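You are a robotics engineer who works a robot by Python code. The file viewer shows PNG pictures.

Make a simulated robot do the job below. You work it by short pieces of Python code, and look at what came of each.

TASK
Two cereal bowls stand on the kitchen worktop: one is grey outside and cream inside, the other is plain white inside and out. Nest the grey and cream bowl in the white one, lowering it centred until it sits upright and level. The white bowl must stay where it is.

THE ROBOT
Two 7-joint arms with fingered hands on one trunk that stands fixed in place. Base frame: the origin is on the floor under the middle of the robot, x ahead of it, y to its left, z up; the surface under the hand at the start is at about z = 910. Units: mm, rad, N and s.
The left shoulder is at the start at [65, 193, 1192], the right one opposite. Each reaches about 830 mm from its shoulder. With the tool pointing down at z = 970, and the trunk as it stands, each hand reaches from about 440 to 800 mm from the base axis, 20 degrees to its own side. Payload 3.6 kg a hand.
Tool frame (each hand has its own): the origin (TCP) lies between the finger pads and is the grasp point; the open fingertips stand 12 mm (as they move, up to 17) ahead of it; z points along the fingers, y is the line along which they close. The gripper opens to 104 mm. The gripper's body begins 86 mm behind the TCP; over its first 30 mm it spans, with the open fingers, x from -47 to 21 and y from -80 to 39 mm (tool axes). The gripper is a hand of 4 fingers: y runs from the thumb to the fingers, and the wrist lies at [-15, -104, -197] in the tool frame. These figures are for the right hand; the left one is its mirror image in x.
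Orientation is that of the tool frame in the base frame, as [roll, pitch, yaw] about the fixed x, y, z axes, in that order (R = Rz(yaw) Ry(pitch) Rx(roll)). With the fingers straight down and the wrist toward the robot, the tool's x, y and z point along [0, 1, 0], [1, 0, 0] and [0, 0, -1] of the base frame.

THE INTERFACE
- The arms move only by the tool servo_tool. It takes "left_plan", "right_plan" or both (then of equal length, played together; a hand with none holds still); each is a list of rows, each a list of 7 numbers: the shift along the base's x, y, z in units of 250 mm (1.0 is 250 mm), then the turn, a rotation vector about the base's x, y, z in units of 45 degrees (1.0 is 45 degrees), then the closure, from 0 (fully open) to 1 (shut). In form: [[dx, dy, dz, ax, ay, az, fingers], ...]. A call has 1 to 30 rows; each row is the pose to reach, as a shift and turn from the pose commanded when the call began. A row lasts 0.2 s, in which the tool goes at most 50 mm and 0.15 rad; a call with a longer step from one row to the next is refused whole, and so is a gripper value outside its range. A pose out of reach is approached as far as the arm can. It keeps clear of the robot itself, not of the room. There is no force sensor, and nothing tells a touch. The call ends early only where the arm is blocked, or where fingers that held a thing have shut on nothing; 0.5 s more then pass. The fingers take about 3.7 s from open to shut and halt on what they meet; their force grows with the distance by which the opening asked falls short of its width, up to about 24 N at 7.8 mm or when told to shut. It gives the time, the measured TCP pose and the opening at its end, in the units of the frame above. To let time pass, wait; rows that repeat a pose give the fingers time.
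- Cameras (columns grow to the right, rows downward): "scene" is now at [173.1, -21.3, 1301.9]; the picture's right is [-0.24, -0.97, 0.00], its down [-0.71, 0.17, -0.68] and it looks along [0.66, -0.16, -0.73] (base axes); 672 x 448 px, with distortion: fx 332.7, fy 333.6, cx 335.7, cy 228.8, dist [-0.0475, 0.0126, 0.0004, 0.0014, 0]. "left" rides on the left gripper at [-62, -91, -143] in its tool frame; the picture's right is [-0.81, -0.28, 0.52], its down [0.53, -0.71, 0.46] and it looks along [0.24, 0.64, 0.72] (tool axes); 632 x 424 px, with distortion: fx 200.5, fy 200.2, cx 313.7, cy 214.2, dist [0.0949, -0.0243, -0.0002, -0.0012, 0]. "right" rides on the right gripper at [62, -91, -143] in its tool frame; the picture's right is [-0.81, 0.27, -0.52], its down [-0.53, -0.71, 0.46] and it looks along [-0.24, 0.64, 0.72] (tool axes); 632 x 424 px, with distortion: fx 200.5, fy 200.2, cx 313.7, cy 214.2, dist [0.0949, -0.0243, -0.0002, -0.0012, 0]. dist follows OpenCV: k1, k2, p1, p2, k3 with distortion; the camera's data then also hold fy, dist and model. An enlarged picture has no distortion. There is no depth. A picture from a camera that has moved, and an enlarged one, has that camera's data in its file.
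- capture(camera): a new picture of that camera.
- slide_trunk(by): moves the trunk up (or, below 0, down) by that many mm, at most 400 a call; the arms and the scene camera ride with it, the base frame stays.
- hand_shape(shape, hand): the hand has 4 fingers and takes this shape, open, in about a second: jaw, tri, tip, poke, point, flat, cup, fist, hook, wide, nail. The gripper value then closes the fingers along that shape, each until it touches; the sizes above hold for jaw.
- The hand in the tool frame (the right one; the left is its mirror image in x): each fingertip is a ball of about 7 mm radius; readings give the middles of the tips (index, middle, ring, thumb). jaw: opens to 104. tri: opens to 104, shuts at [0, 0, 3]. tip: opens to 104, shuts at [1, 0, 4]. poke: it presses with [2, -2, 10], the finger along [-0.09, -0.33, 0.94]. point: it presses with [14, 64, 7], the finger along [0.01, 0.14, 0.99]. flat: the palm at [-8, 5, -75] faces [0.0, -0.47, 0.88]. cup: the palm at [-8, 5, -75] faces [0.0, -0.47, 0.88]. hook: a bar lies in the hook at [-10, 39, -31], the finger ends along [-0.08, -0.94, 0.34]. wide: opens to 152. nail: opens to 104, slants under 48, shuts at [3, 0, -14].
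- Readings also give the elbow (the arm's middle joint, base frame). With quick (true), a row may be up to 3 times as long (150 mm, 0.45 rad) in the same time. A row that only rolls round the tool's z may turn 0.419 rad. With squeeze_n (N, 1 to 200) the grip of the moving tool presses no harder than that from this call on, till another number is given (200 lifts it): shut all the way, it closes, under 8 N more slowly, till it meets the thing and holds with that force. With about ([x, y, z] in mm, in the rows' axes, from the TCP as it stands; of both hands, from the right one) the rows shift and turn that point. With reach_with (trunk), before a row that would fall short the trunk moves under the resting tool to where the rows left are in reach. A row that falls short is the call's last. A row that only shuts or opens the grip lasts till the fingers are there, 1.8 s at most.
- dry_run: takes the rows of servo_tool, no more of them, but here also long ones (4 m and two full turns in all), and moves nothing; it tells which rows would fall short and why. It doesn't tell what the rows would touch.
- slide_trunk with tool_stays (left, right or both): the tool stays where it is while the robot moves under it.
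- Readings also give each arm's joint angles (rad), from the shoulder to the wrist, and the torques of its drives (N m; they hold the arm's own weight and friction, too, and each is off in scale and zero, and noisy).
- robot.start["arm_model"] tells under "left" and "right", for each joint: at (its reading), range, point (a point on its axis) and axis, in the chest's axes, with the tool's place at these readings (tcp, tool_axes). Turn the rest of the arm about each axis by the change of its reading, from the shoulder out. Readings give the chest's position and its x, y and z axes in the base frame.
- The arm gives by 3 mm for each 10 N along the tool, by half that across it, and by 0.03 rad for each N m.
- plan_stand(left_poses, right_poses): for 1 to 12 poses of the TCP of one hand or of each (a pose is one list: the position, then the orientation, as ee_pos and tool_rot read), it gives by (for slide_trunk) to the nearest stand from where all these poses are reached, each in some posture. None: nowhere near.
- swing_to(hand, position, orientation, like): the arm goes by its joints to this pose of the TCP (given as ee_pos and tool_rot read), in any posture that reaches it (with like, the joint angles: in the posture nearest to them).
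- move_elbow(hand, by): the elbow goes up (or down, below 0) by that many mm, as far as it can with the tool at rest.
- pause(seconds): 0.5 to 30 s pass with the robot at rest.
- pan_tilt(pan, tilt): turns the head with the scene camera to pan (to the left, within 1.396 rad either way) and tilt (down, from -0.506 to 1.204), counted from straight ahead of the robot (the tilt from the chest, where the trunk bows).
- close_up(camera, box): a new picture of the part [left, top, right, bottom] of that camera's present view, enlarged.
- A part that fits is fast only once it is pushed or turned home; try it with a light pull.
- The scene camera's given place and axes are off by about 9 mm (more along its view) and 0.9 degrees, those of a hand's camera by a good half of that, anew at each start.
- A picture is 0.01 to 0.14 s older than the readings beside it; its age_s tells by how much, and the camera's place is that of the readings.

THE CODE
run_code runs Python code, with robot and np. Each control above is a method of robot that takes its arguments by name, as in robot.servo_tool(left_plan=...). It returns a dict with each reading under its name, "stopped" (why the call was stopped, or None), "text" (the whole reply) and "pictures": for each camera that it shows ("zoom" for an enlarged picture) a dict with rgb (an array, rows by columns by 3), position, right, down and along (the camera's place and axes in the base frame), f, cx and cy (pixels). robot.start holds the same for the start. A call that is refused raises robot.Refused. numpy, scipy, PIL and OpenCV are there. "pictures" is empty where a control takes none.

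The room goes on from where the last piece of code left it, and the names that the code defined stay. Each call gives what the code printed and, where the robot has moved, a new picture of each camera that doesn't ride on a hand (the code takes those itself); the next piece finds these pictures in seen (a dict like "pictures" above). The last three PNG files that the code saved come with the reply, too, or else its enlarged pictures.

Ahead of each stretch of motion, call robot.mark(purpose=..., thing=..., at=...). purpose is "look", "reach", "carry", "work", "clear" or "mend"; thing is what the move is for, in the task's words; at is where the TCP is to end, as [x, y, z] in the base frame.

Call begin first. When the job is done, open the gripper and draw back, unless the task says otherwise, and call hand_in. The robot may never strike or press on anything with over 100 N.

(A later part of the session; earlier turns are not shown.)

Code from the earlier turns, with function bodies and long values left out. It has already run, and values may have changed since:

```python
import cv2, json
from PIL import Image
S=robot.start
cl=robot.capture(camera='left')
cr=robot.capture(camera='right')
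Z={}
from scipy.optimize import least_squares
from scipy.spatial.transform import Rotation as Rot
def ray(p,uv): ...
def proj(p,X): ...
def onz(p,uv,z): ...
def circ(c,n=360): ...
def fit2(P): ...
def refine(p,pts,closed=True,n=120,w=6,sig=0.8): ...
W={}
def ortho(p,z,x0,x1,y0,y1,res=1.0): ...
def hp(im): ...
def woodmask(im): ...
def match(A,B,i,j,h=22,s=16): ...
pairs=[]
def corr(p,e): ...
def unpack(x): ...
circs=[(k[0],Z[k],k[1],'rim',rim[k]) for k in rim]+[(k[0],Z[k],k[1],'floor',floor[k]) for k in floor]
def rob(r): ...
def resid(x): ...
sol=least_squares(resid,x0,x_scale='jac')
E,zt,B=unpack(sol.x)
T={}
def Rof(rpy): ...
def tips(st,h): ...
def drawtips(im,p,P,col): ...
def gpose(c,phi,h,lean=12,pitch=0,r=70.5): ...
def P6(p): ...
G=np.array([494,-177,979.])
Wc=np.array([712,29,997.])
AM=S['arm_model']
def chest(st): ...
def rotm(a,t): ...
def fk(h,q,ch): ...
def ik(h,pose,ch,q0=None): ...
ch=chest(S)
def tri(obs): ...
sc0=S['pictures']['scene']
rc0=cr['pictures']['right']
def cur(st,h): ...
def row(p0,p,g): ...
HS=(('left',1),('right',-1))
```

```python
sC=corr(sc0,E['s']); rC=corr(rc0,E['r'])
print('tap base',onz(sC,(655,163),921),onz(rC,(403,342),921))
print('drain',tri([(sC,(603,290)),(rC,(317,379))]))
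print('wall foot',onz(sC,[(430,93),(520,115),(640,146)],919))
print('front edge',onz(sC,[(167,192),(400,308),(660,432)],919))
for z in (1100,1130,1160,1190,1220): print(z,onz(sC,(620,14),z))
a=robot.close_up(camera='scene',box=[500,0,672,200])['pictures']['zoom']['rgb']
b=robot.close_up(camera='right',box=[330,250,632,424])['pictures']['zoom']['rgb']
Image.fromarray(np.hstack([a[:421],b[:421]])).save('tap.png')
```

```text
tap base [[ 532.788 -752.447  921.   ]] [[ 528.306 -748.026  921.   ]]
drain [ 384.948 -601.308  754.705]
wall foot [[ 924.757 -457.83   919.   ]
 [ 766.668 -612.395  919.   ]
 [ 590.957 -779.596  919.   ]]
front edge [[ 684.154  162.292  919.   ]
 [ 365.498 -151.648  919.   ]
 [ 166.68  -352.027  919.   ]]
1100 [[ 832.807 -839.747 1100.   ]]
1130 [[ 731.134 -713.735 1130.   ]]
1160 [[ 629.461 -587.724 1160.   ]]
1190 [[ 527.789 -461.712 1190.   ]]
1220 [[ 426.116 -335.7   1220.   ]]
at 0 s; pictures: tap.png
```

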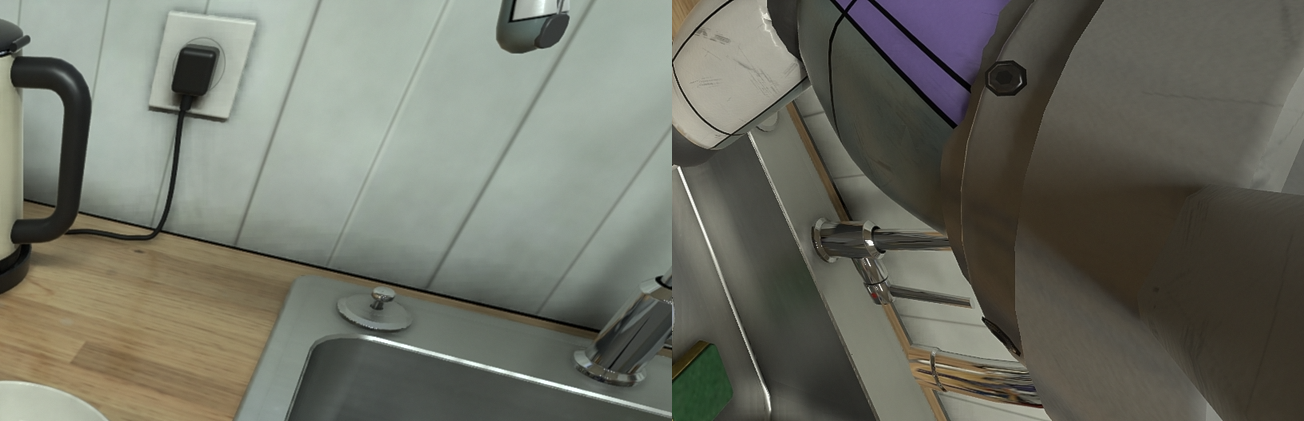

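```python
PITCH=30;LEAN=12
qr0=np.array(S['right_joint angles'])
pre=gpose(G+[0,-15,105],-90,'right',LEAN,PITCH)
for seed in ([0.6,1.1,-0.5,2,1.6,-0.9,-1.2],[1.2,1.1,-1.1,2,1.6,-0.9,-1.2],[1.6,1.2,-1.4,2,1.6,-0.7,-1.2],[2.0,1.2,-1.8,2,1.6,-0.5,-1.2]):
    q,e=ik('right',pre,ch,seed); print(q,round(e,1),fk('right',q,ch)[2][3].round())
    for s in np.linspace(0,1,6):
        p,R,pts=fk('right',qr0+(q-qr0)*s,ch); print('    ',p.round(),pts[3].round(),pts[5].round())
    qq=q
    for c in (G,G+[0,0,85],(G+Wc)/2+[0,0,80],Wc+[0,0,65],Wc):
        qq,e=ik('right',gpose(c,-90,'right',LEAN,PITCH),ch,qq); print('   ->',qq.round(2),round(e,1),fk('right',qq,ch)[2][3].round())
```

```text
[ 1.08   1.186 -0.241  1.866  1.941 -1.233 -1.241] 0.0 [ 160. -479. 1109.]
     [ 434. -265. 1240.] [  88. -434. 1391.] [ 329. -281. 1437.]
     [ 428. -318. 1220.] [  73. -471. 1336.] [ 325. -352. 1416.]
     [ 430. -347. 1186.] [  73. -495. 1275.] [ 328. -404. 1377.]
     [ 443. -348. 1145.] [  89. -504. 1213.] [ 344. -431. 1327.]
     [ 466. -320. 1108.] [ 119. -499. 1156.] [ 372. -431. 1278.]
     [ 494. -262. 1084.] [ 160. -479. 1109.] [ 408. -402. 1237.]
   -> [ 0.8   1.14 -0.25  1.89  1.86 -1.03 -1.4 ] 0.0 [ 138. -473. 1075.]
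   -> [ 1.03  1.17 -0.26  1.91  1.9  -1.18 -1.23] 0.0 [ 159. -477. 1101.]
   -> [ 1.46  0.72 -0.57  1.59  1.57 -1.25 -1.12] 0.0 [ 285. -386. 1081.]
   -> [ 1.73  0.28 -0.71  0.94  1.45 -1.17 -1.33] 0.0 [ 363. -261. 1125.]
   -> [ 1.62  0.28 -0.71  0.92  1.45 -1.09 -1.42] 0.0 [ 354. -260. 1092.]
[ 1.42   1.371 -0.738  1.866  2.138 -1.034 -1.352] 0.0 [ 144. -494. 1165.]
     [ 434. -265. 1240.] [  88. -434. 1391.] [ 329. -281. 1437.]
     [ 425. -324. 1220.] [  63. -467. 1344.] [ 321. -358. 1415.]
     [ 425. -354. 1184.] [  56. -490. 1291.] [ 323. -413. 1373.]
     [ 439. -353. 1143.] [  69. -503. 1238.] [ 339. -440. 1322.]
     [ 465. -320. 1107.] [ 100. -504. 1194.] [ 370. -436. 1274.]
     [ 494. -262. 1084.] [ 144. -494. 1165.] [ 408. -402. 1237.]
   -> [ 1.21  1.36 -0.84  1.89  2.12 -0.79 -1.53] 0.0 [ 139. -493. 1142.]
   -> [ 1.39  1.36 -0.76  1.91  2.1  -0.97 -1.34] 0.0 [ 146. -493. 1159.]
   -> [ 1.67  0.87 -0.95  1.59  1.79 -1.02 -1.15] 0.0 [ 276. -416. 1132.]
   -> [ 1.84  0.37 -1.03  0.94  1.73 -1.03 -1.33] 0.0 [ 362. -282. 1152.]
   -> [ 1.73  0.37 -1.03  0.92  1.73 -0.95 -1.42] 0.0 [ 356. -281. 1119.]
[ 1.765  1.416 -1.14   1.866  2.222 -0.968 -1.407] 0.0 [ 140. -497. 1186.]
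     [ 434. -265. 1240.] [  88. -434. 1391.] [ 329. -281. 1437.]
     [ 420. -334. 1220.] [  53. -467. 1344.] [ 315. -368. 1415.]
     [ 418. -365. 1181.] [  42. -490. 1289.] [ 313. -428. 1368.]
     [ 434. -359. 1138.] [  56. -503. 1238.] [ 331. -453. 1313.]
     [ 463. -321. 1104.] [  92. -505. 1201.] [ 367. -441. 1266.]
     [ 494. -262. 1084.] [ 140. -497. 1186.] [ 408. -402. 1237.]
   -> [ 1.57  1.4  -1.25  1.89  2.22 -0.72 -1.6 ] 0.0 [ 142. -495. 1165.]
   -> [ 1.73  1.41 -1.16  1.91  2.19 -0.9  -1.4 ] 0.0 [ 143. -496. 1181.]
   -> [ 1.88  0.94 -1.27  1.59  1.97 -0.87 -1.21] 0.0 [ 271. -428. 1172.]
   -> [ 1.94  0.41 -1.29  0.94  1.97 -0.92 -1.37] 0.0 [ 362. -292. 1177.]
   -> [ 1.83  0.41 -1.29  0.92  1.97 -0.84 -1.46] 0.0 [ 358. -290. 1143.]
[ 2.15   1.429 -1.568  1.866  2.292 -0.92  -1.455] 0.0 [ 137. -497. 1202.]
     [ 434. -265. 1240.] [  88. -434. 1391.] [ 329. -281. 1437.]
     [ 415. -344. 1220.] [  42. -467. 1342.] [ 308. -379. 1413.]
     [ 411. -376. 1176.] [  28. -491. 1281.] [ 303. -444. 1360.]
     [ 431. -362. 1131.] [  47. -503. 1229.] [ 325. -464. 1300.]
     [ 463. -317. 1100.] [  89. -505. 1200.] [ 366. -444. 1256.]
     [ 494. -262. 1084.] [ 137. -497. 1202.] [ 408. -402. 1237.]
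   -> [ 1.94  1.4  -1.68  1.89  2.32 -0.67 -1.67] 0.0 [ 145. -495. 1183.]
   -> [ 2.11  1.42 -1.59  1.91  2.26 -0.84 -1.45] 0.0 [ 141. -496. 1199.]
   -> [ 2.13  0.96 -1.63  1.59  2.19 -0.74 -1.31] 0.0 [ 268. -430. 1212.]
   -> [ 2.06  0.43 -1.57  0.93  2.25 -0.82 -1.45] 0.0 [ 361. -295. 1204.]
   -> [ 1.94  0.42 -1.56  0.92  2.25 -0.74 -1.54] 0.0 [ 361. -294. 1169.]
at 0 s; pictures: none, as the robot has not moved
```

```python
qlike,_=ik('right',pre,ch,[1.2,1.1,-1.1,2,1.6,-0.9,-1.2])
robot.mark(purpose='reach',thing='grey and cream bowl',at=[float(v) for v in gpose(G,-90,'right',LEAN,PITCH)[0]])
r=robot.hand_shape(shape='tri',hand='right'); print(r['right_fingertips'])
st=robot.swing_to(hand='right',position=P6(pre)[:3],orientation=P6(pre)[3:],like=[float(v) for v in qlike])
print(st['text'])
c1=robot.capture(camera='right')['pictures']['right']; c2=robot.capture(camera='left')['pictures']['left']
Image.fromarray(np.hstack([c2['rgb'],c1['rgb']])).save('hands.png')
ps={h:[gpose(c,s*90,h,LEAN,PITCH) for c in (G+[0,0,50],G,G+[0,0,85],Wc+[0,0,65],Wc)] for h,s in HS}
print(robot.dry_run(**{h+'_plan':[row(cur(st,h),p,0.6) for p in ps[h]] for h in ps})['text'])
```

```text
[[7.7, 58.2, 2.5], [-9.1, 59.3, 4.5], [-25.3, -7.0, -50.0], [0.4, -59.0, 1.8]]
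clock: 3.6
left_ee_pos: [447.1, 158.5, 1264.6]
left_tool_rot: [-3.14, 0.001, 1.571]
left_gripper_width: 103.5
left_shape: jaw
left_fingertips: [[-5.8, 57.9, 2.9], [10.9, 59.6, 3.9], [28.3, 59.1, 0.2], [0.3, -59.3, 3.0]]
left_joint angles: [2.468, 0.824, -1.152, 1.934, 1.532, -1.869, 1.075]
left_joint torques: [11.87, -2.2, 5.39, -2.7, -0.76, 0.26, -0.19]
left_elbow: [271.0, 403.2, 1301.0]
right_ee_pos: [494.7, -262.6, 1083.4]
right_tool_rot: [2.906, 0.511, 3.027]
right_gripper_width: 102.4
right_shape: tri
right_fingertips: [[7.7, 58.2, 2.5], [-9.1, 59.3, 4.5], [-24.9, -6.5, -55.7], [0.1, -60.0, 2.9]]
right_joint angles: [1.386, 1.356, -0.684, 1.862, 2.119, -1.058, -1.337]
right_joint torques: [9.67, 5.17, 5.79, 0.27, 0.55, 0.85, 0.11]
right_elbow: [145.3, -491.6, 1162.8]
trunk travel left (down, up): [-424.0, 112.0]
chest position: [47.2, 0.1, 1201.4]
chest axes: [[0.8977, 0.0, -0.4406], [0.0, 1.0, 0.0], [0.4406, 0.0, 0.8977]]
head pan, tilt: [-0.243, 0.817]
every row is in reach
left fingertips at the last pose, as now bent (base frame): [[710.0, 43.0, 1004.0], [725.0, 44.0, 1011.0], [738.0, 45.0, 1023.0], [715.0, 158.0, 983.0]]
right fingertips at the last pose, as now bent (base frame): [[706.0, 17.0, 1003.0], [721.0, 16.0, 1011.0], [705.0, -61.0, 1055.0], [712.0, -100.0, 983.0]]
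at 4 s; pictures: scene, hands.png
```

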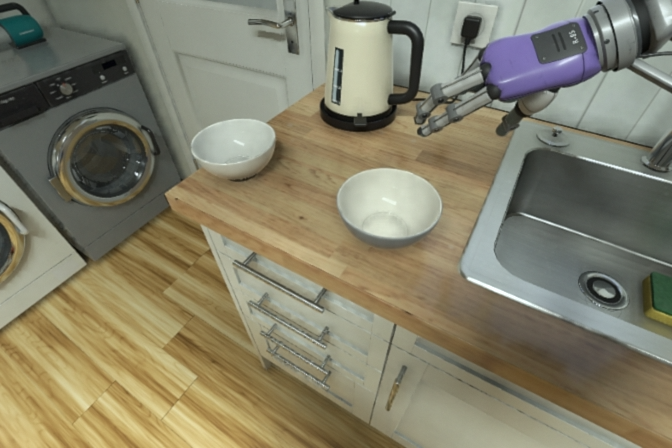

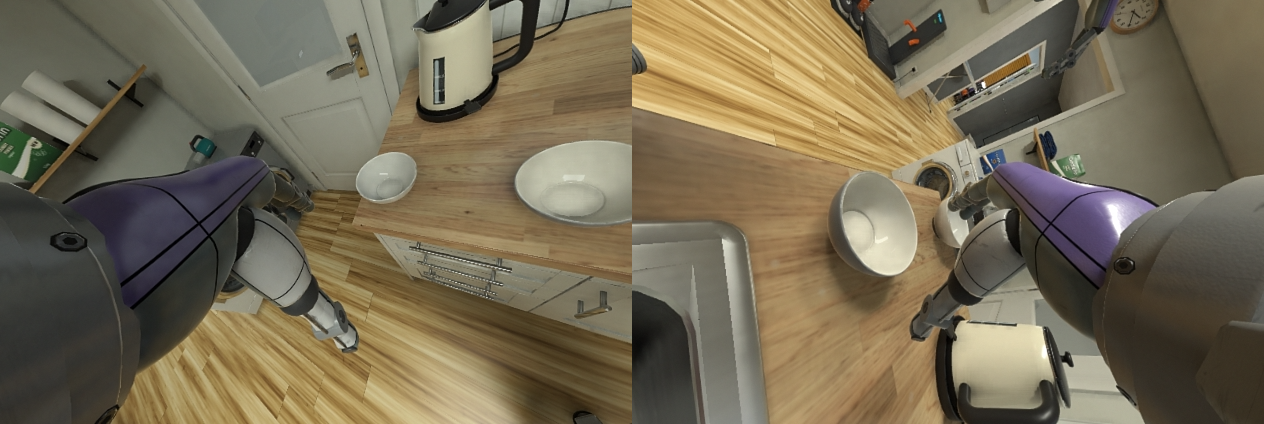

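```python
st1=st
Z['rg1']=robot.close_up(camera='right',box=[170,160,330,290])['pictures']['zoom']
W['r1']=robot.close_up(camera='right',box=[40,120,340,400])['pictures']['zoom']
T['s1']=robot.close_up(camera='scene',box=[400,60,540,150])['pictures']['zoom']
def drawc(im,p,c,col):
    cv2.polylines(im,[np.round(proj(p,circ(c))*16).astype(np.int32)],True,col,1,cv2.LINE_AA,4)
im=Z['rg1']['rgb'].copy(); drawc(im,corr(Z['rg1'],E['r']),B['g'][:4],(255,0,0)); drawc(im,corr(Z['rg1'],E['r']),B['g'][[0,1,4,5]],(255,0,0))
im2=T['s1']['rgb'].copy(); drawtips(im2,corr(T['s1'],E['s']),tips(st1,'right'),(0,255,0))
Image.fromarray(np.vstack([np.hstack([Z['rg1']['rgb'],T['s1']['rgb'][:421]]),np.hstack([im,im2[:421]])])).save('a.png')
```

```text
at 4 s; pictures: a.png
```

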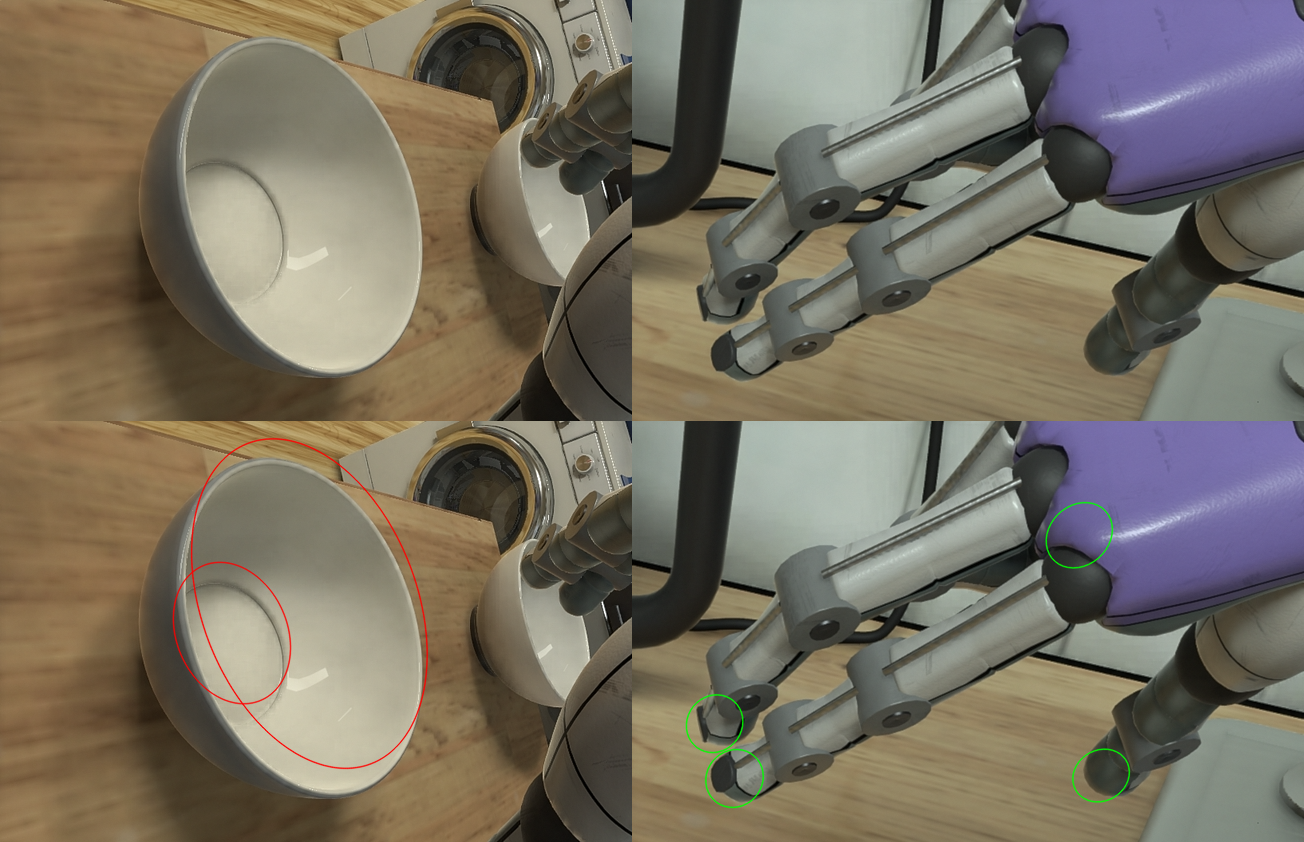

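```python
circs+= [('r',Z['rg1'],'g','rim',[(182,140),(192,92),(218,56),(265,39),(310,49),(360,90),(400,160),(420,240),(413,305),(385,352),(335,375),(290,362),(245,322),(208,262),(187,195)]),
         ('r',Z['rg1'],'g','floor',[(195,165),(220,162),(255,180),(278,215),(285,252),(274,286),(250,303)])]
def addpairs(a,pa,b,pb,step=28,thr=0.75,box=(300,950,-450,150)):
    qa,qb=corr(pa,E[a]),corr(pb,E[b])
    A,Bb=ortho(qa,zt,*box),ortho(qb,zt,*box)
    Ha,Hb=hp(A),hp(Bb); m=cv2.erode((woodmask(A)&woodmask(Bb)).astype(np.uint8),np.ones((47,47))); out=[]
    for i in range(40,A.shape[0]-40,step):
        for j in range(40,A.shape[1]-40,step):
            x,y=box[0]+i,box[2]+j
            if x<520+y*1.01+50 or x>846-y+0*y+ (1e3 if y<-50 else 0) or not m[i,j]: continue
            mm=match(Ha,Hb,i,j)
            if mm is None: continue
            out.append((a,pa,proj(qa,[x,y,zt])[0],b,pb,proj(qb,[box[0]+mm[0],box[2]+mm[1],zt])[0]))
    return out
tipobs=[('s',T['s1'],tips(st1,'right')[[0,1,3]],[(106,353),(92,297),(479,348)])]
def resid(x):
    E,zt,B=unpack(x); r=[]
    cache={}
    def C(c,p):
        if id(p) not in cache: cache[id(p)]=corr(p,E[c])
        return cache[id(p)]
    sc=72/B['g'][3]
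    grp={}
    for a,pa,ua,b,pb,ub in pairs:
        g=grp.setdefault((id(pa),id(pb)),[a,pa,[],b,pb,[]]); g[2].append(ua); g[5].append(ub)
    for a,pa,ua,b,pb,ub in grp.values():
        r.append((onz(C(a,pa),ua,zt)-onz(C(b,pb),ub,zt))[:,:2].ravel()/1.0*sc)
    for c,p,b,kind,uv in circs:
        z,R=(B[b][2:4] if kind=='rim' else B[b][4:6])
        r.append((np.linalg.norm(onz(C(c,p),uv,z)[:,:2]-B[b][:2],axis=1)-R)/0.7*sc)
    for c,p,X,uv in tipobs:
        q=C(c,p); r.append(np.cross(ray(q,uv),X-q['position']).ravel()/1.2)
    return np.r_[x[:18]/1.4,rob(np.concatenate(r))]
def solve():
    global sol,E,zt,B
    sol=least_squares(resid,sol.x,x_scale='jac'); E,zt,B=unpack(sol.x)
    print(E,'\nzt',zt,B,np.median(abs(sol.fun)),sol.fun.std())
    print('sd',np.sqrt(np.diag(np.linalg.inv(sol.jac.T@sol.jac)))[18:])
def report():
    for c,p,b,kind,uv in circs:
        print(c,b,kind,np.round(fit2(onz(corr(p,E[c]),uv,B[b][2 if kind=='rim' else 4])),1))
    for c,p,X,uv in tipobs:
        q=corr(p,E[c]); d=ray(q,uv); v=X-q['position']; print('tips seen-read',c,(d*(d*v).sum(1,keepdims=True)-v).round(1).tolist())
solve()
n=addpairs('r',W['r'],'r',W['r1'],20)+addpairs('s',W['s'],'r',W['r1'],20); print(len(n)); pairs+=n
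solve(); report()
ims=[]
for k,h in (('r','right'),('l','left')):
    im=T[k]['rgb'].copy(); drawtips(im,corr(T[k],E[k]),tips(S,h),(0,255,0)); ims.append(im)
im=Z['rg1']['rgb'].copy(); q=corr(Z['rg1'],E['r']); drawc(im,q,B['g'][:4],(255,0,0));drawc(im,q,B['w'][:4],(255,0,0)); drawc(im,q,B['g'][[0,1,4,5]],(255,0,0)); drawtips(im,q,tips(st1,'right'),(0,255,0))
im2=T['s1']['rgb'].copy(); drawtips(im2,corr(T['s1'],E['s']),tips(st1,'right'),(0,255,0))
Image.fromarray(np.vstack([np.hstack(ims),np.hstack([im,im2[:421,:632]])])).save('a.png')
```

```text
{'s': array([-1.148,  4.755, 10.072,  0.008, -0.002,  0.012]), 'r': array([-0.88 , -2.326, -2.419, -0.008,  0.003, -0.001]), 'l': array([-2.747, -4.154,  7.616, -0.003, -0.004,  0.003])} 
zt 911.5095750546019 {'g': array([ 501.759, -178.138,  978.735,   72.747,  921.251,   34.158]), 'w': array([723.686,  29.767, 978.14 ,  73.141, 921.554,  34.132])} 0.18519807602703647 0.6699678911684073
sd [1.138 0.343 0.604 0.88  0.394 1.121 0.24  1.507 1.859 0.985 0.406 1.211 0.34 ]
100
{'s': array([ 0.183,  4.926,  7.555,  0.005, -0.006,  0.006]), 'r': array([ 1.278, -3.474, -3.392, -0.007, -0.003, -0.008]), 'l': array([-3.983, -2.846,  6.699, -0.009, -0.003, -0.002])} 
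zt 910.8108785993982 {'g': array([ 501.188, -177.645,  978.459,   73.003,  920.418,   34.275]), 'w': array([721.453,  32.485, 977.649,  73.139, 920.727,  34.179])} 0.1912987344501296 0.6232290208175472
sd [0.851 0.251 0.391 0.797 0.205 0.901 0.189 0.809 1.015 0.857 0.243 0.989 0.301]
s g rim [ 501.  -177.4   73.1    0.5]
s w rim [721.9  32.6  73.4   0.4]
r g rim [ 500.6 -178.    72.8    0.6]
r w rim [720.6  32.3  72.5   1.5]
l g rim [ 500.1 -177.8   72.5    1.3]
l w rim [720.8  32.6  72.8   0.7]
s g floor [ 500.7 -177.1   34.6    0.4]
s w floor [722.4  32.5  33.4   0.2]
r g floor [ 501.4 -177.8   34.2    0.2]
r w floor [722.6  31.9  34.4   0.6]
l g floor [ 500.6 -177.4   34.     0.6]
l w floor [721.1  33.1  34.    0.7]
r g rim [ 501.6 -177.4   72.8    1.1]
r g floor [ 502.2 -178.3   34.9    0.4]
tips seen-read s [[0.8, 1.5, -0.1], [0.3, 0.2, 0.3], [0.9, 0.4, 0.8]]
at 4 s; pictures: a.png
```

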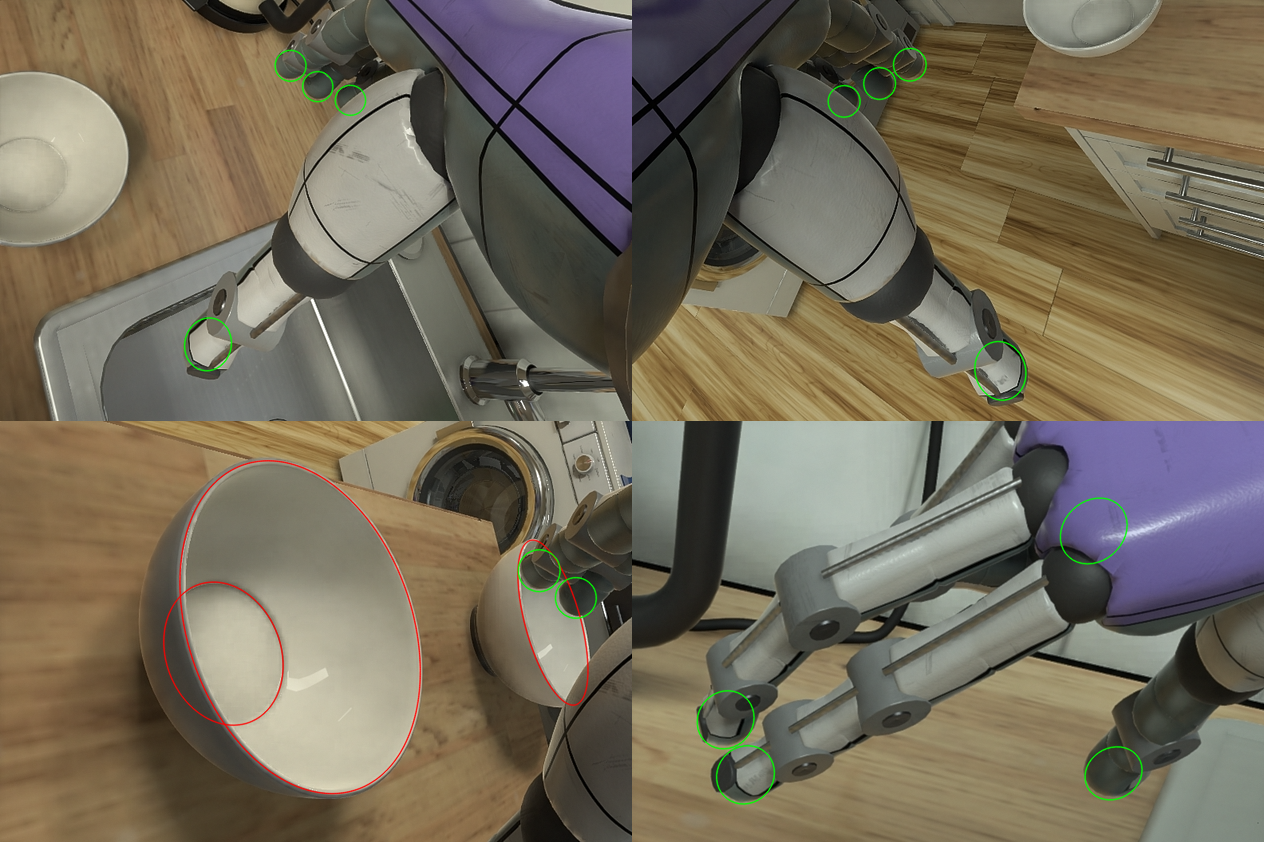

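```python
RG=71.8
G=np.array([499.7,-177.6,972.5]); Wc=G+[220.3,210.1,19]
def both(c,r=RG): return {h:gpose(c,s*90,h,LEAN,PITCH,r) for h,s in HS}
def ease(n): 
    t=np.arange(1,n+1)/n; return (1-np.cos(np.pi*t))/2
def bez(P,s):
    P=[np.array(p,float) for p in P]
    while len(P)>1: P=[a+(b-a)*s for a,b in zip(P,P[1:])]
    return P[0]
def slerp(R0,R1,s): return Rot.from_rotvec(s*Rot.from_matrix(R1@R0.T).as_rotvec()).as_matrix()@R0
hov=both(G+[0,0,38],RG+4)
plans={}
for h,s in HS:
    p0=cur(st,h); p1=hov[h]
    ctrl=[p0[0],p1[0]+([0,25,110] if h=='left' else [0,-4,35]),p1[0]]
    plans[h+'_plan']=[row(p0,(bez(ctrl,u),slerp(p0[1],p1[1],u)),0.62*min(1,(i+1)/15)) for i,u in enumerate(ease(20))]
    a=np.diff(np.vstack([np.zeros(7),plans[h+'_plan']]),axis=0); print(h,np.linalg.norm(a[:,:3],axis=1).max()*250,np.linalg.norm(a[:,3:6],axis=1).max()*np.pi/4)
full={h+'_plan':plans[h+'_plan']+[row(cur(st,h),both(c)[h],0.62) for c in (G,G+[0,0,85],Wc+[0,0,70],Wc,Wc-[0,0,8])] for h,s in HS}
d=robot.dry_run(**full); print(d['text'])
if d['text'].startswith('every row is in reach'):
    robot.mark(purpose='reach',thing='grey and cream bowl',at=[float(v) for v in both(G)['left'][0]])
    robot.hand_shape(shape='tri',hand='left')
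    st=robot.servo_tool(**plans); print(st['text']); st2=st
    for h,s in HS: print(h,cur(st,h)[0]-hov[h][0],Rot.from_matrix(cur(st,h)[1]@hov[h][1].T).as_rotvec())
    c1=robot.capture(camera='right')['pictures']['right']; c2=robot.capture(camera='left')['pictures']['left']
    Image.fromarray(np.hstack([c2['rgb'],c1['rgb']])).save('hands.png')
```

```text
left 31.810761347777106 0.12484852814246394
right 5.781186361951966 0.00039413137893262897
every row is in reach
left fingertips at the last pose, as now bent (base frame): [[718.0, 48.0, 990.0], [733.0, 48.0, 998.0], [746.0, 50.0, 1010.0], [723.0, 163.0, 970.0]]
right fingertips at the last pose, as now bent (base frame): [[714.0, 19.0, 990.0], [729.0, 18.0, 998.0], [713.0, -59.0, 1041.0], [720.0, -97.0, 970.0]]
clock: 9.0
left_ee_pos: [502.6, -100.9, 1011.4]
left_tool_rot: [2.899, -0.51, 0.119]
left_gripper_width: 38.9
left_shape: tri
left_fingertips: [[-8.5, 27.2, 4.1], [8.8, 26.5, 3.7], [24.6, -7.2, -54.8], [0.1, -28.6, 3.0]]
left_joint angles: [1.97, 0.515, -1.602, 1.95, 0.991, -0.644, 0.007]
left_joint torques: [15.15, 0.55, 7.58, 0.02, -0.41, 0.59, -0.18]
left_elbow: [352.7, 323.5, 1176.1]
right_ee_pos: [499.4, -254.1, 1012.3]
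right_tool_rot: [2.896, 0.509, 3.021]
right_gripper_width: 38.3
right_shape: tri
right_fingertips: [[8.9, 26.8, 4.4], [-8.0, 26.7, 4.6], [-25.3, -7.6, -55.9], [-0.2, -27.5, 2.8]]
right_joint angles: [1.213, 1.342, -0.73, 1.869, 2.107, -0.894, -1.471]
right_joint torques: [10.27, 5.81, 5.63, 1.04, 0.49, 0.79, 0.14]
right_elbow: [144.3, -493.0, 1142.7]
left joints allow a turn about the tool's z of: [3.316, -2.443]
right joints allow a turn about the tool's z of: [0.524, -2.443]
trunk travel left (down, up): [-424.0, 112.0]
chest position: [46.8, 0.2, 1202.4]
chest axes: [[0.8985, 0.0, -0.4391], [0.0, 1.0, -0.0001], [0.4391, 0.0, 0.8985]]
head pan, tilt: [-0.243, 0.817]
left [2.9 0.9 0.9] [-0.002  0.001 -0.001]
right [-0.3 -0.7  1.8] [0.004 0.001 0.001]
at 9 s; pictures: scene, hands.png
```

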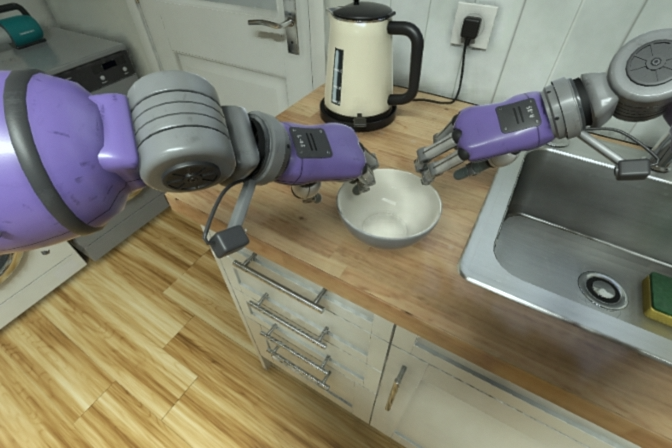

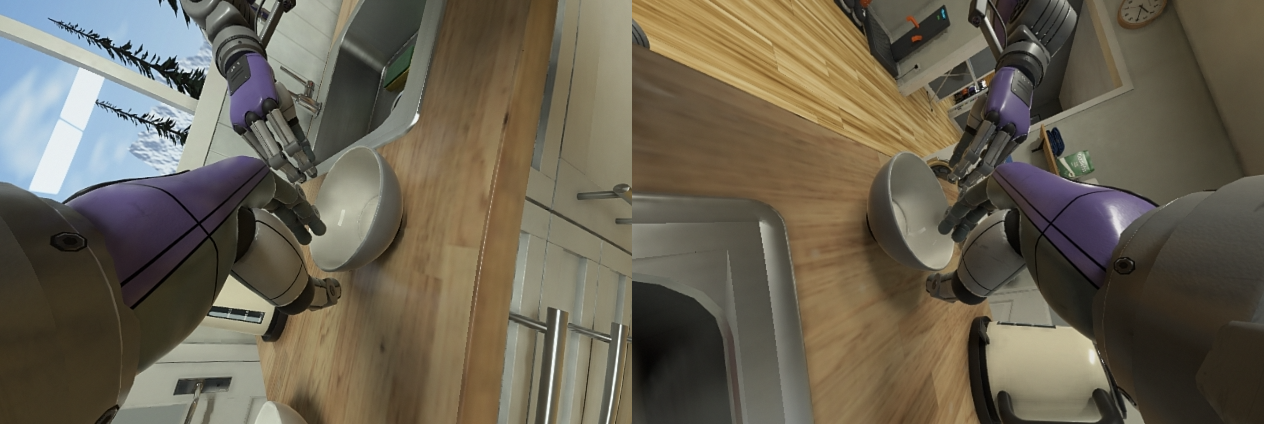

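```python
Z['rg2']=robot.close_up(camera='right',box=[210,140,400,310])['pictures']['zoom']
Z['lg2']=robot.close_up(camera='left',box=[250,135,440,310])['pictures']['zoom']
W['l2']=robot.close_up(camera='left',box=[250,120,520,424])['pictures']['zoom']
W['r2']=robot.close_up(camera='right',box=[100,100,370,424])['pictures']['zoom']
T['s2']=robot.close_up(camera='scene',box=[290,120,500,260])['pictures']['zoom']
def overlay(p,k,st,cs):
    im=p['rgb'].copy(); q=corr(p,E[k])
    for c in cs: drawc(im,q,c,(255,0,0))
    for h,_ in HS: drawtips(im,q,tips(st,h)[[0,1,3]],(0,255,0))
    return im
Image.fromarray(np.vstack([np.hstack([Z['lg2']['rgb'],Z['rg2']['rgb']]),np.hstack([overlay(Z['lg2'],'l',st,[B['g'][:4]]),overlay(Z['rg2'],'r',st,[B['g'][:4]])])])).save('a.png')
Image.fromarray(overlay(T['s2'],'s',st,[B['g'][:4]])).save('b.png')
```

```text
at 9 s; pictures: a.png, b.png
```

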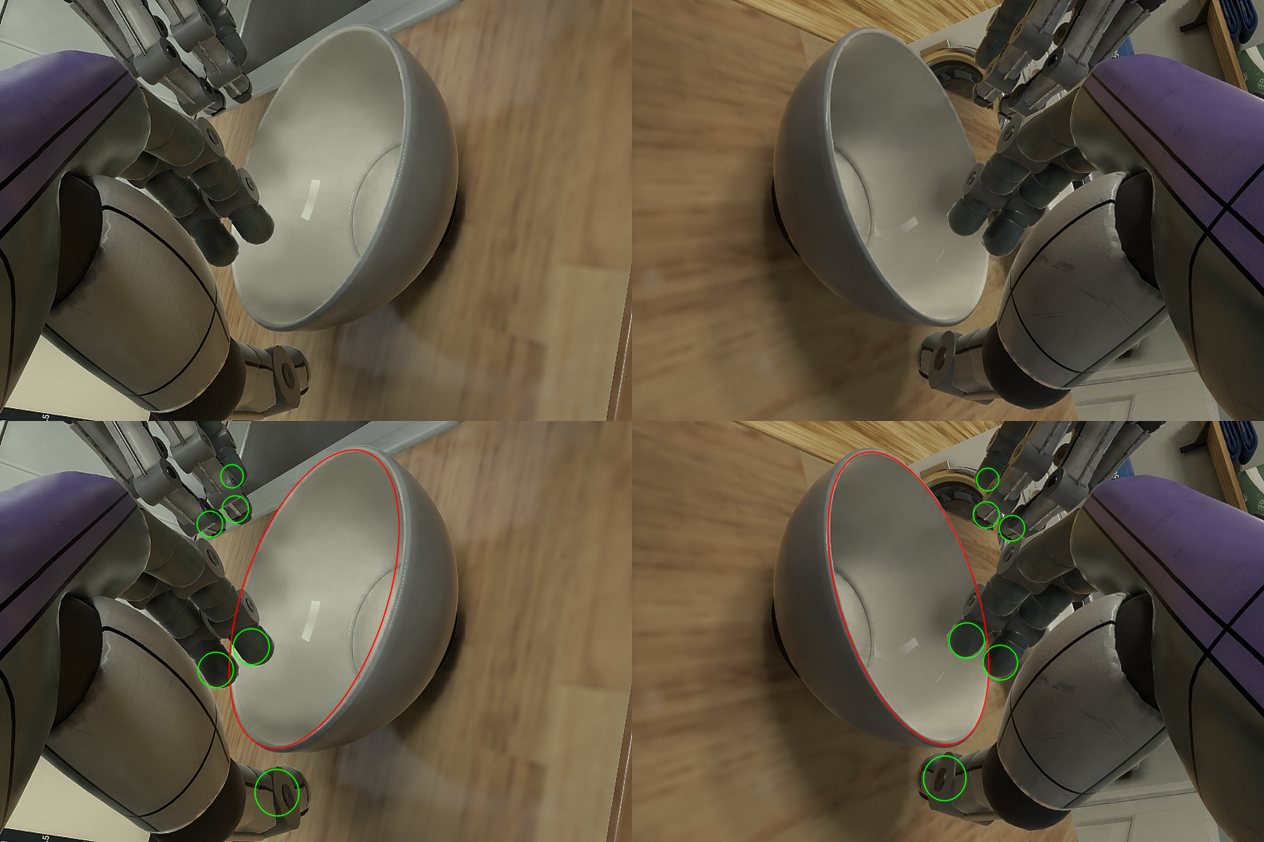

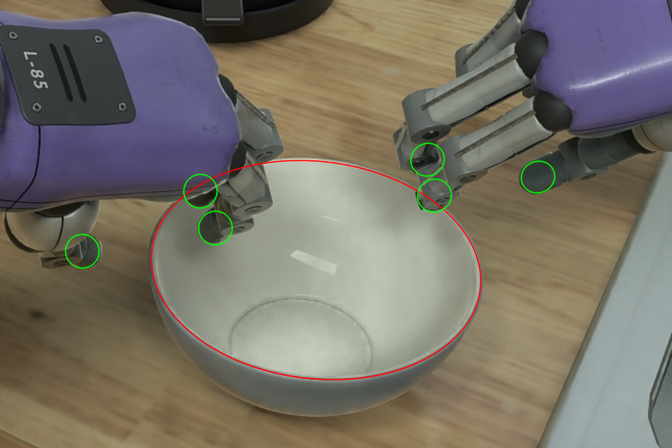

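```python
circs+=[('l',Z['lg2'],'g','rim',[(358,27),(385,38),(402,75),(406,120),(398,175),(378,230),(350,280),(315,318),(280,329),(248,313),(235,280),(246,165),(270,105),(300,62),(330,36)]),
        ('r',Z['rg2'],'g','rim',[(238,29),(210,47),(197,95),(200,150),(214,205),(240,262),(275,307),(312,324),(342,310),(355,270),(342,160),(320,102),(295,62),(268,37)])]
tipobs+=[('l',Z['lg2'],tips(st2,'left')[[0,1]],[(255,226),(220,249)]),('r',Z['rg2'],tips(st2,'right')[[0,1]],[(334,218),(368,238)]),('s',T['s2'],tips(st2,'right')[[3]],[(537,177)])]
solve()
n=addpairs('l',W['l'],'l',W['l2'],24)+addpairs('r',W['r'],'l',W['l2'],24)+addpairs('r',W['r'],'r',W['r2'],24); print(len(n)); pairs+=n
solve(); report()
Gn=np.array([B['g'][0]-1.5,B['g'][1],B['g'][2]-5.8]); print(Gn)
assert np.linalg.norm(Gn-G)<3.5
G=Gn
def show_err(st,tg):
    for h,s in HS: print(h,'err',cur(st,h)[0]-tg[h][0],Rot.from_matrix(cur(st,h)[1]@tg[h][1].T).as_rotvec(),'w',st[h+'_gripper_width'],st[h+'_joint torques'],'\n  tips',tips(st,h)[[0,1,3]].round(1).tolist())
tg=both(G); plans={}
for h,s in HS:
    p0=cur(st,h); p1=tg[h]
    plans[h+'_plan']=[row(p0,(bez([p0[0],p1[0]],u),slerp(p0[1],p1[1],u)),0.62+0.12*u) for u in ease(6)]+[row(p0,p1,1.0)]
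robot.mark(purpose='reach',thing='grey and cream bowl',at=[float(v) for v in tg['right'][0]])
st=robot.servo_tool(squeeze_n=14,**plans); st3=st; print(st['stopped']); show_err(st,tg)
def look3(st,cs,boxl=[250,135,440,310],boxr=[210,140,400,310],boxs=[290,120,500,260]):
    P={'l':robot.close_up(camera='left',box=boxl)['pictures']['zoom'],'r':robot.close_up(camera='right',box=boxr)['pictures']['zoom'],'s':robot.close_up(camera='scene',box=boxs)['pictures']['zoom']}
    Image.fromarray(np.vstack([np.hstack([P[k]['rgb'][:421,:632] for k in 'lrs']),np.hstack([overlay(P[k],k,st,cs)[:421,:632] for k in 'lrs'])])).save('a.png')
    return P
P3=look3(st,[B['g'][:4]])
```

```text
{'s': array([-1.014,  4.928,  7.279,  0.004, -0.005,  0.007]), 'r': array([ 0.609, -3.827, -3.16 , -0.009, -0.003, -0.007]), 'l': array([-5.944, -2.807,  8.252, -0.009, -0.   , -0.   ])} 
zt 909.6821080326456 {'g': array([ 501.142, -177.063,  977.864,   73.198,  919.502,   34.308]), 'w': array([722.247,  33.056, 976.578,  73.199, 919.506,  34.205])} 0.2014310603614389 0.6471569733631063
sd [0.399 0.204 0.198 0.43  0.131 0.535 0.178 0.491 0.424 0.516 0.164 0.631 0.29 ]
102
{'s': array([-0.635,  4.967,  6.01 ,  0.004, -0.006,  0.006]), 'r': array([ 1.57 , -3.585, -4.064, -0.007, -0.004, -0.008]), 'l': array([-6.483, -2.386,  6.706, -0.01 , -0.001, -0.002])} 
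zt 909.9164092539786 {'g': array([ 501.226, -176.98 ,  978.35 ,   73.411,  919.663,   34.384]), 'w': array([722.248,  33.864, 976.966,  73.362, 919.794,  34.283])} 0.19450131097103193 0.647354882685922
sd [0.363 0.188 0.184 0.401 0.118 0.518 0.179 0.468 0.354 0.497 0.157 0.613 0.292]
s g rim [ 500.8 -176.8   73.3    0.5]
s w rim [722.7  33.9  73.6   0.4]
r g rim [ 500.5 -177.6   73.     0.6]
r w rim [721.3  33.6  72.8   1.5]
l g rim [ 500.1 -176.9   72.7    1.4]
l w rim [721.5  34.1  73.    0.7]
s g floor [ 500.8 -176.6   34.8    0.4]
s w floor [723.2  33.8  33.6   0.2]
r g floor [ 501.4 -177.3   34.3    0.2]
r w floor [723.4  33.3  34.5   0.6]
l g floor [ 500.6 -176.8   34.2    0.6]
l w floor [721.8  34.5  34.1   0.7]
r g rim [ 501.4 -177.3   72.9    1.1]
r g floor [ 502.3 -177.8   35.     0.5]
l g rim [ 501.5 -176.7   73.8    0.5]
r g rim [ 501.6 -175.7   74.4    1.1]
tips seen-read s [[1.0, 1.9, -0.1], [0.5, 0.7, 0.3], [0.9, 0.5, 0.8]]
tips seen-read l [[0.8, 0.6, 0.2], [0.6, 0.6, 0.0]]
tips seen-read r [[-0.3, 0.4, 0.1], [-0.7, 1.0, 0.6]]
tips seen-read s [[-0.0, 0.4, -0.4]]
[ 499.726 -176.98   972.55 ]
None
left err [-1.326  0.38  -1.55 ] [-0.004  0.001 -0.001] w 1.6 [14.86, 1.63, 7.32, 0.28, -0.47, 0.07, -0.19] 
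  tips [[492.8, -112.4, 964.9], [508.9, -111.0, 973.2], [498.9, -99.4, 967.4]]
right err [ 0.574  0.98  -1.45 ] [-0.001 -0.005 -0.004] w 0.2 [9.78, 7.85, 5.69, 0.37, -0.03, 0.87, 0.09] 
  tips [[494.3, -238.8, 965.5], [509.9, -240.7, 973.0], [501.5, -253.0, 968.1]]
at 13 s; pictures: scene, a.png
```

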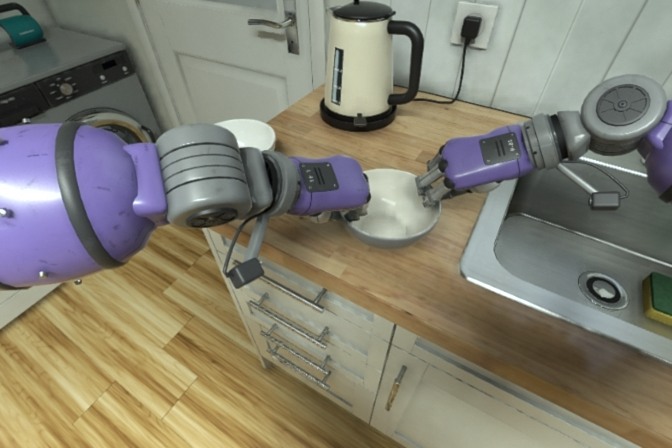

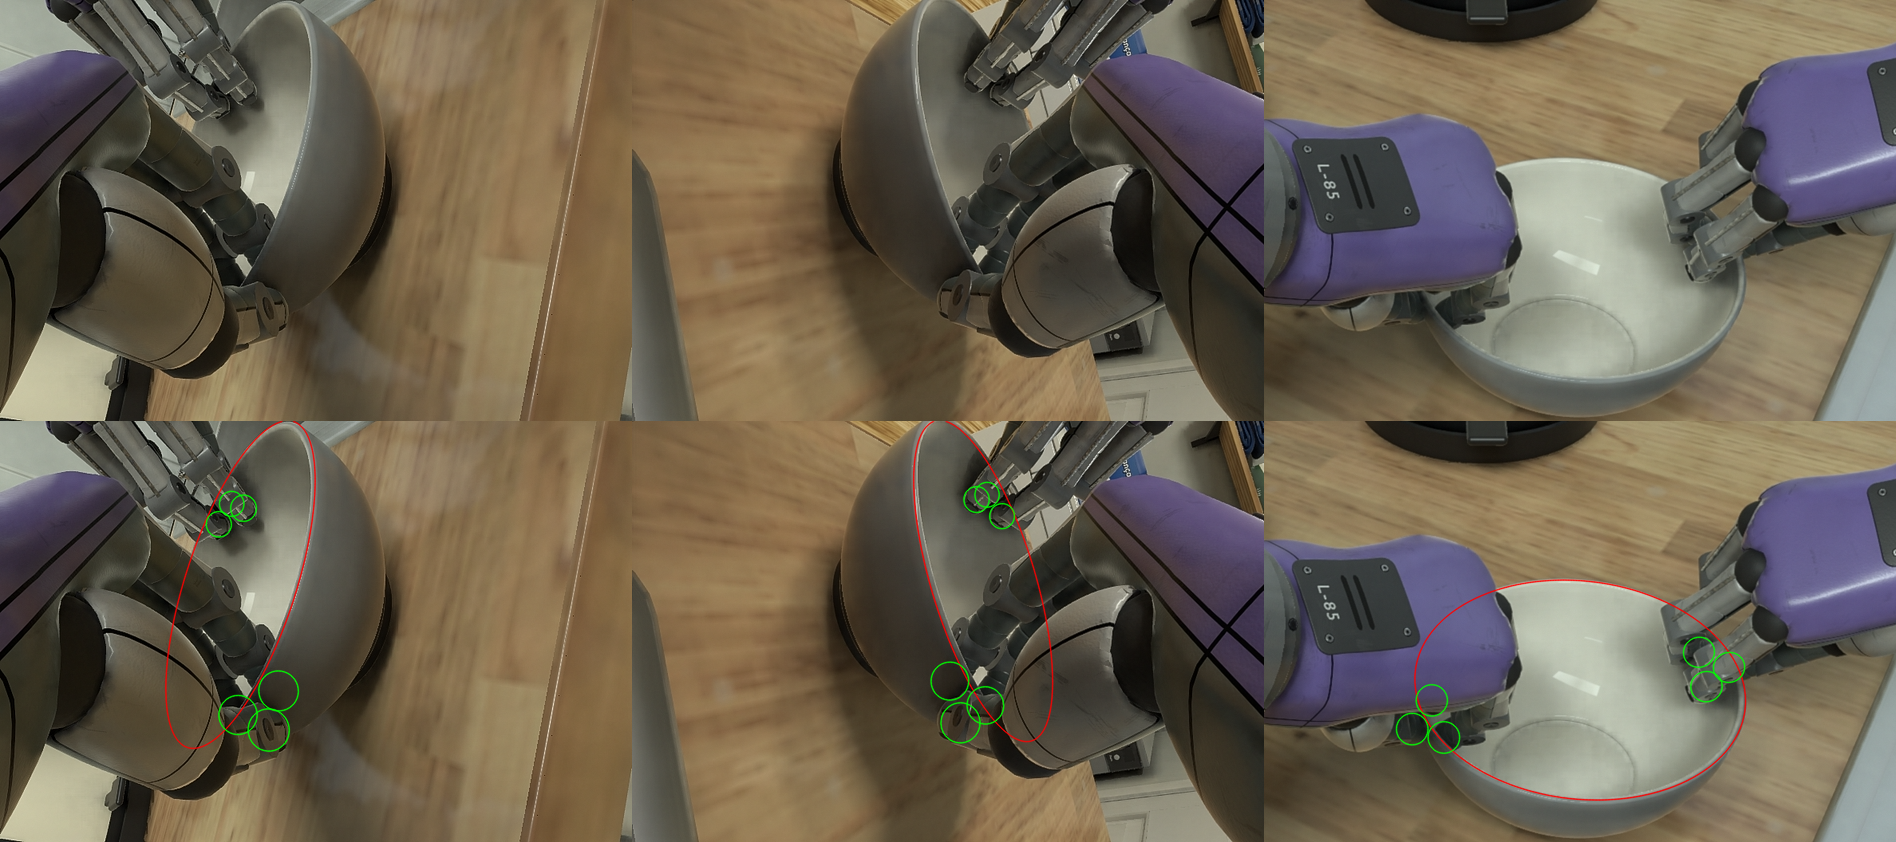

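```python
D=np.array([B['w'][0]-B['g'][0],B['w'][1]-B['g'][1],0]); print(D)
robot.mark(purpose='carry',thing='grey and cream bowl',at=[float(v) for v in cur(st,'right')[0]+D+[0,0,19]])
rows=[list(map(float,np.r_[bez([[0,0,0],[0,0,25],[8,8,45]],u)/250,0,0,0,1])) for u in ease(6)]
st=robot.servo_tool(left_plan=rows,right_plan=rows); st4=st; print(st['stopped'])
show_err(st,{h:(cur(st3,h)[0]+[8,8,45],cur(st3,h)[1]) for h,_ in HS})
def mid(st): return (cur(st,'left')[0]+cur(st,'right')[0])/2
gc=B['g'][:4]+np.r_[mid(st)-mid(st3),0]
P4=look3(st,[gc],boxs=[290,90,500,230])
```

```text
[221.022 210.844   0.   ]
None
left err [ 0.4 -0.3  0.1] [ 0.002  0.001 -0.   ] w 1.5 [16.06, 1.0, 7.98, -0.77, -0.49, 0.37, -0.25] 
  tips [[501.2, -104.6, 1010.0], [517.3, -103.3, 1018.3], [507.3, -91.7, 1012.6]]
right err [-1.2  0.7 -0.6] [-0.     0.005  0.003] w 0.2 [11.55, 6.79, 6.24, 0.5, 0.15, 1.12, 0.05] 
  tips [[501.1, -230.1, 1009.9], [516.7, -231.9, 1017.4], [507.2, -244.6, 1012.4]]
at 15 s; pictures: scene, a.png
```

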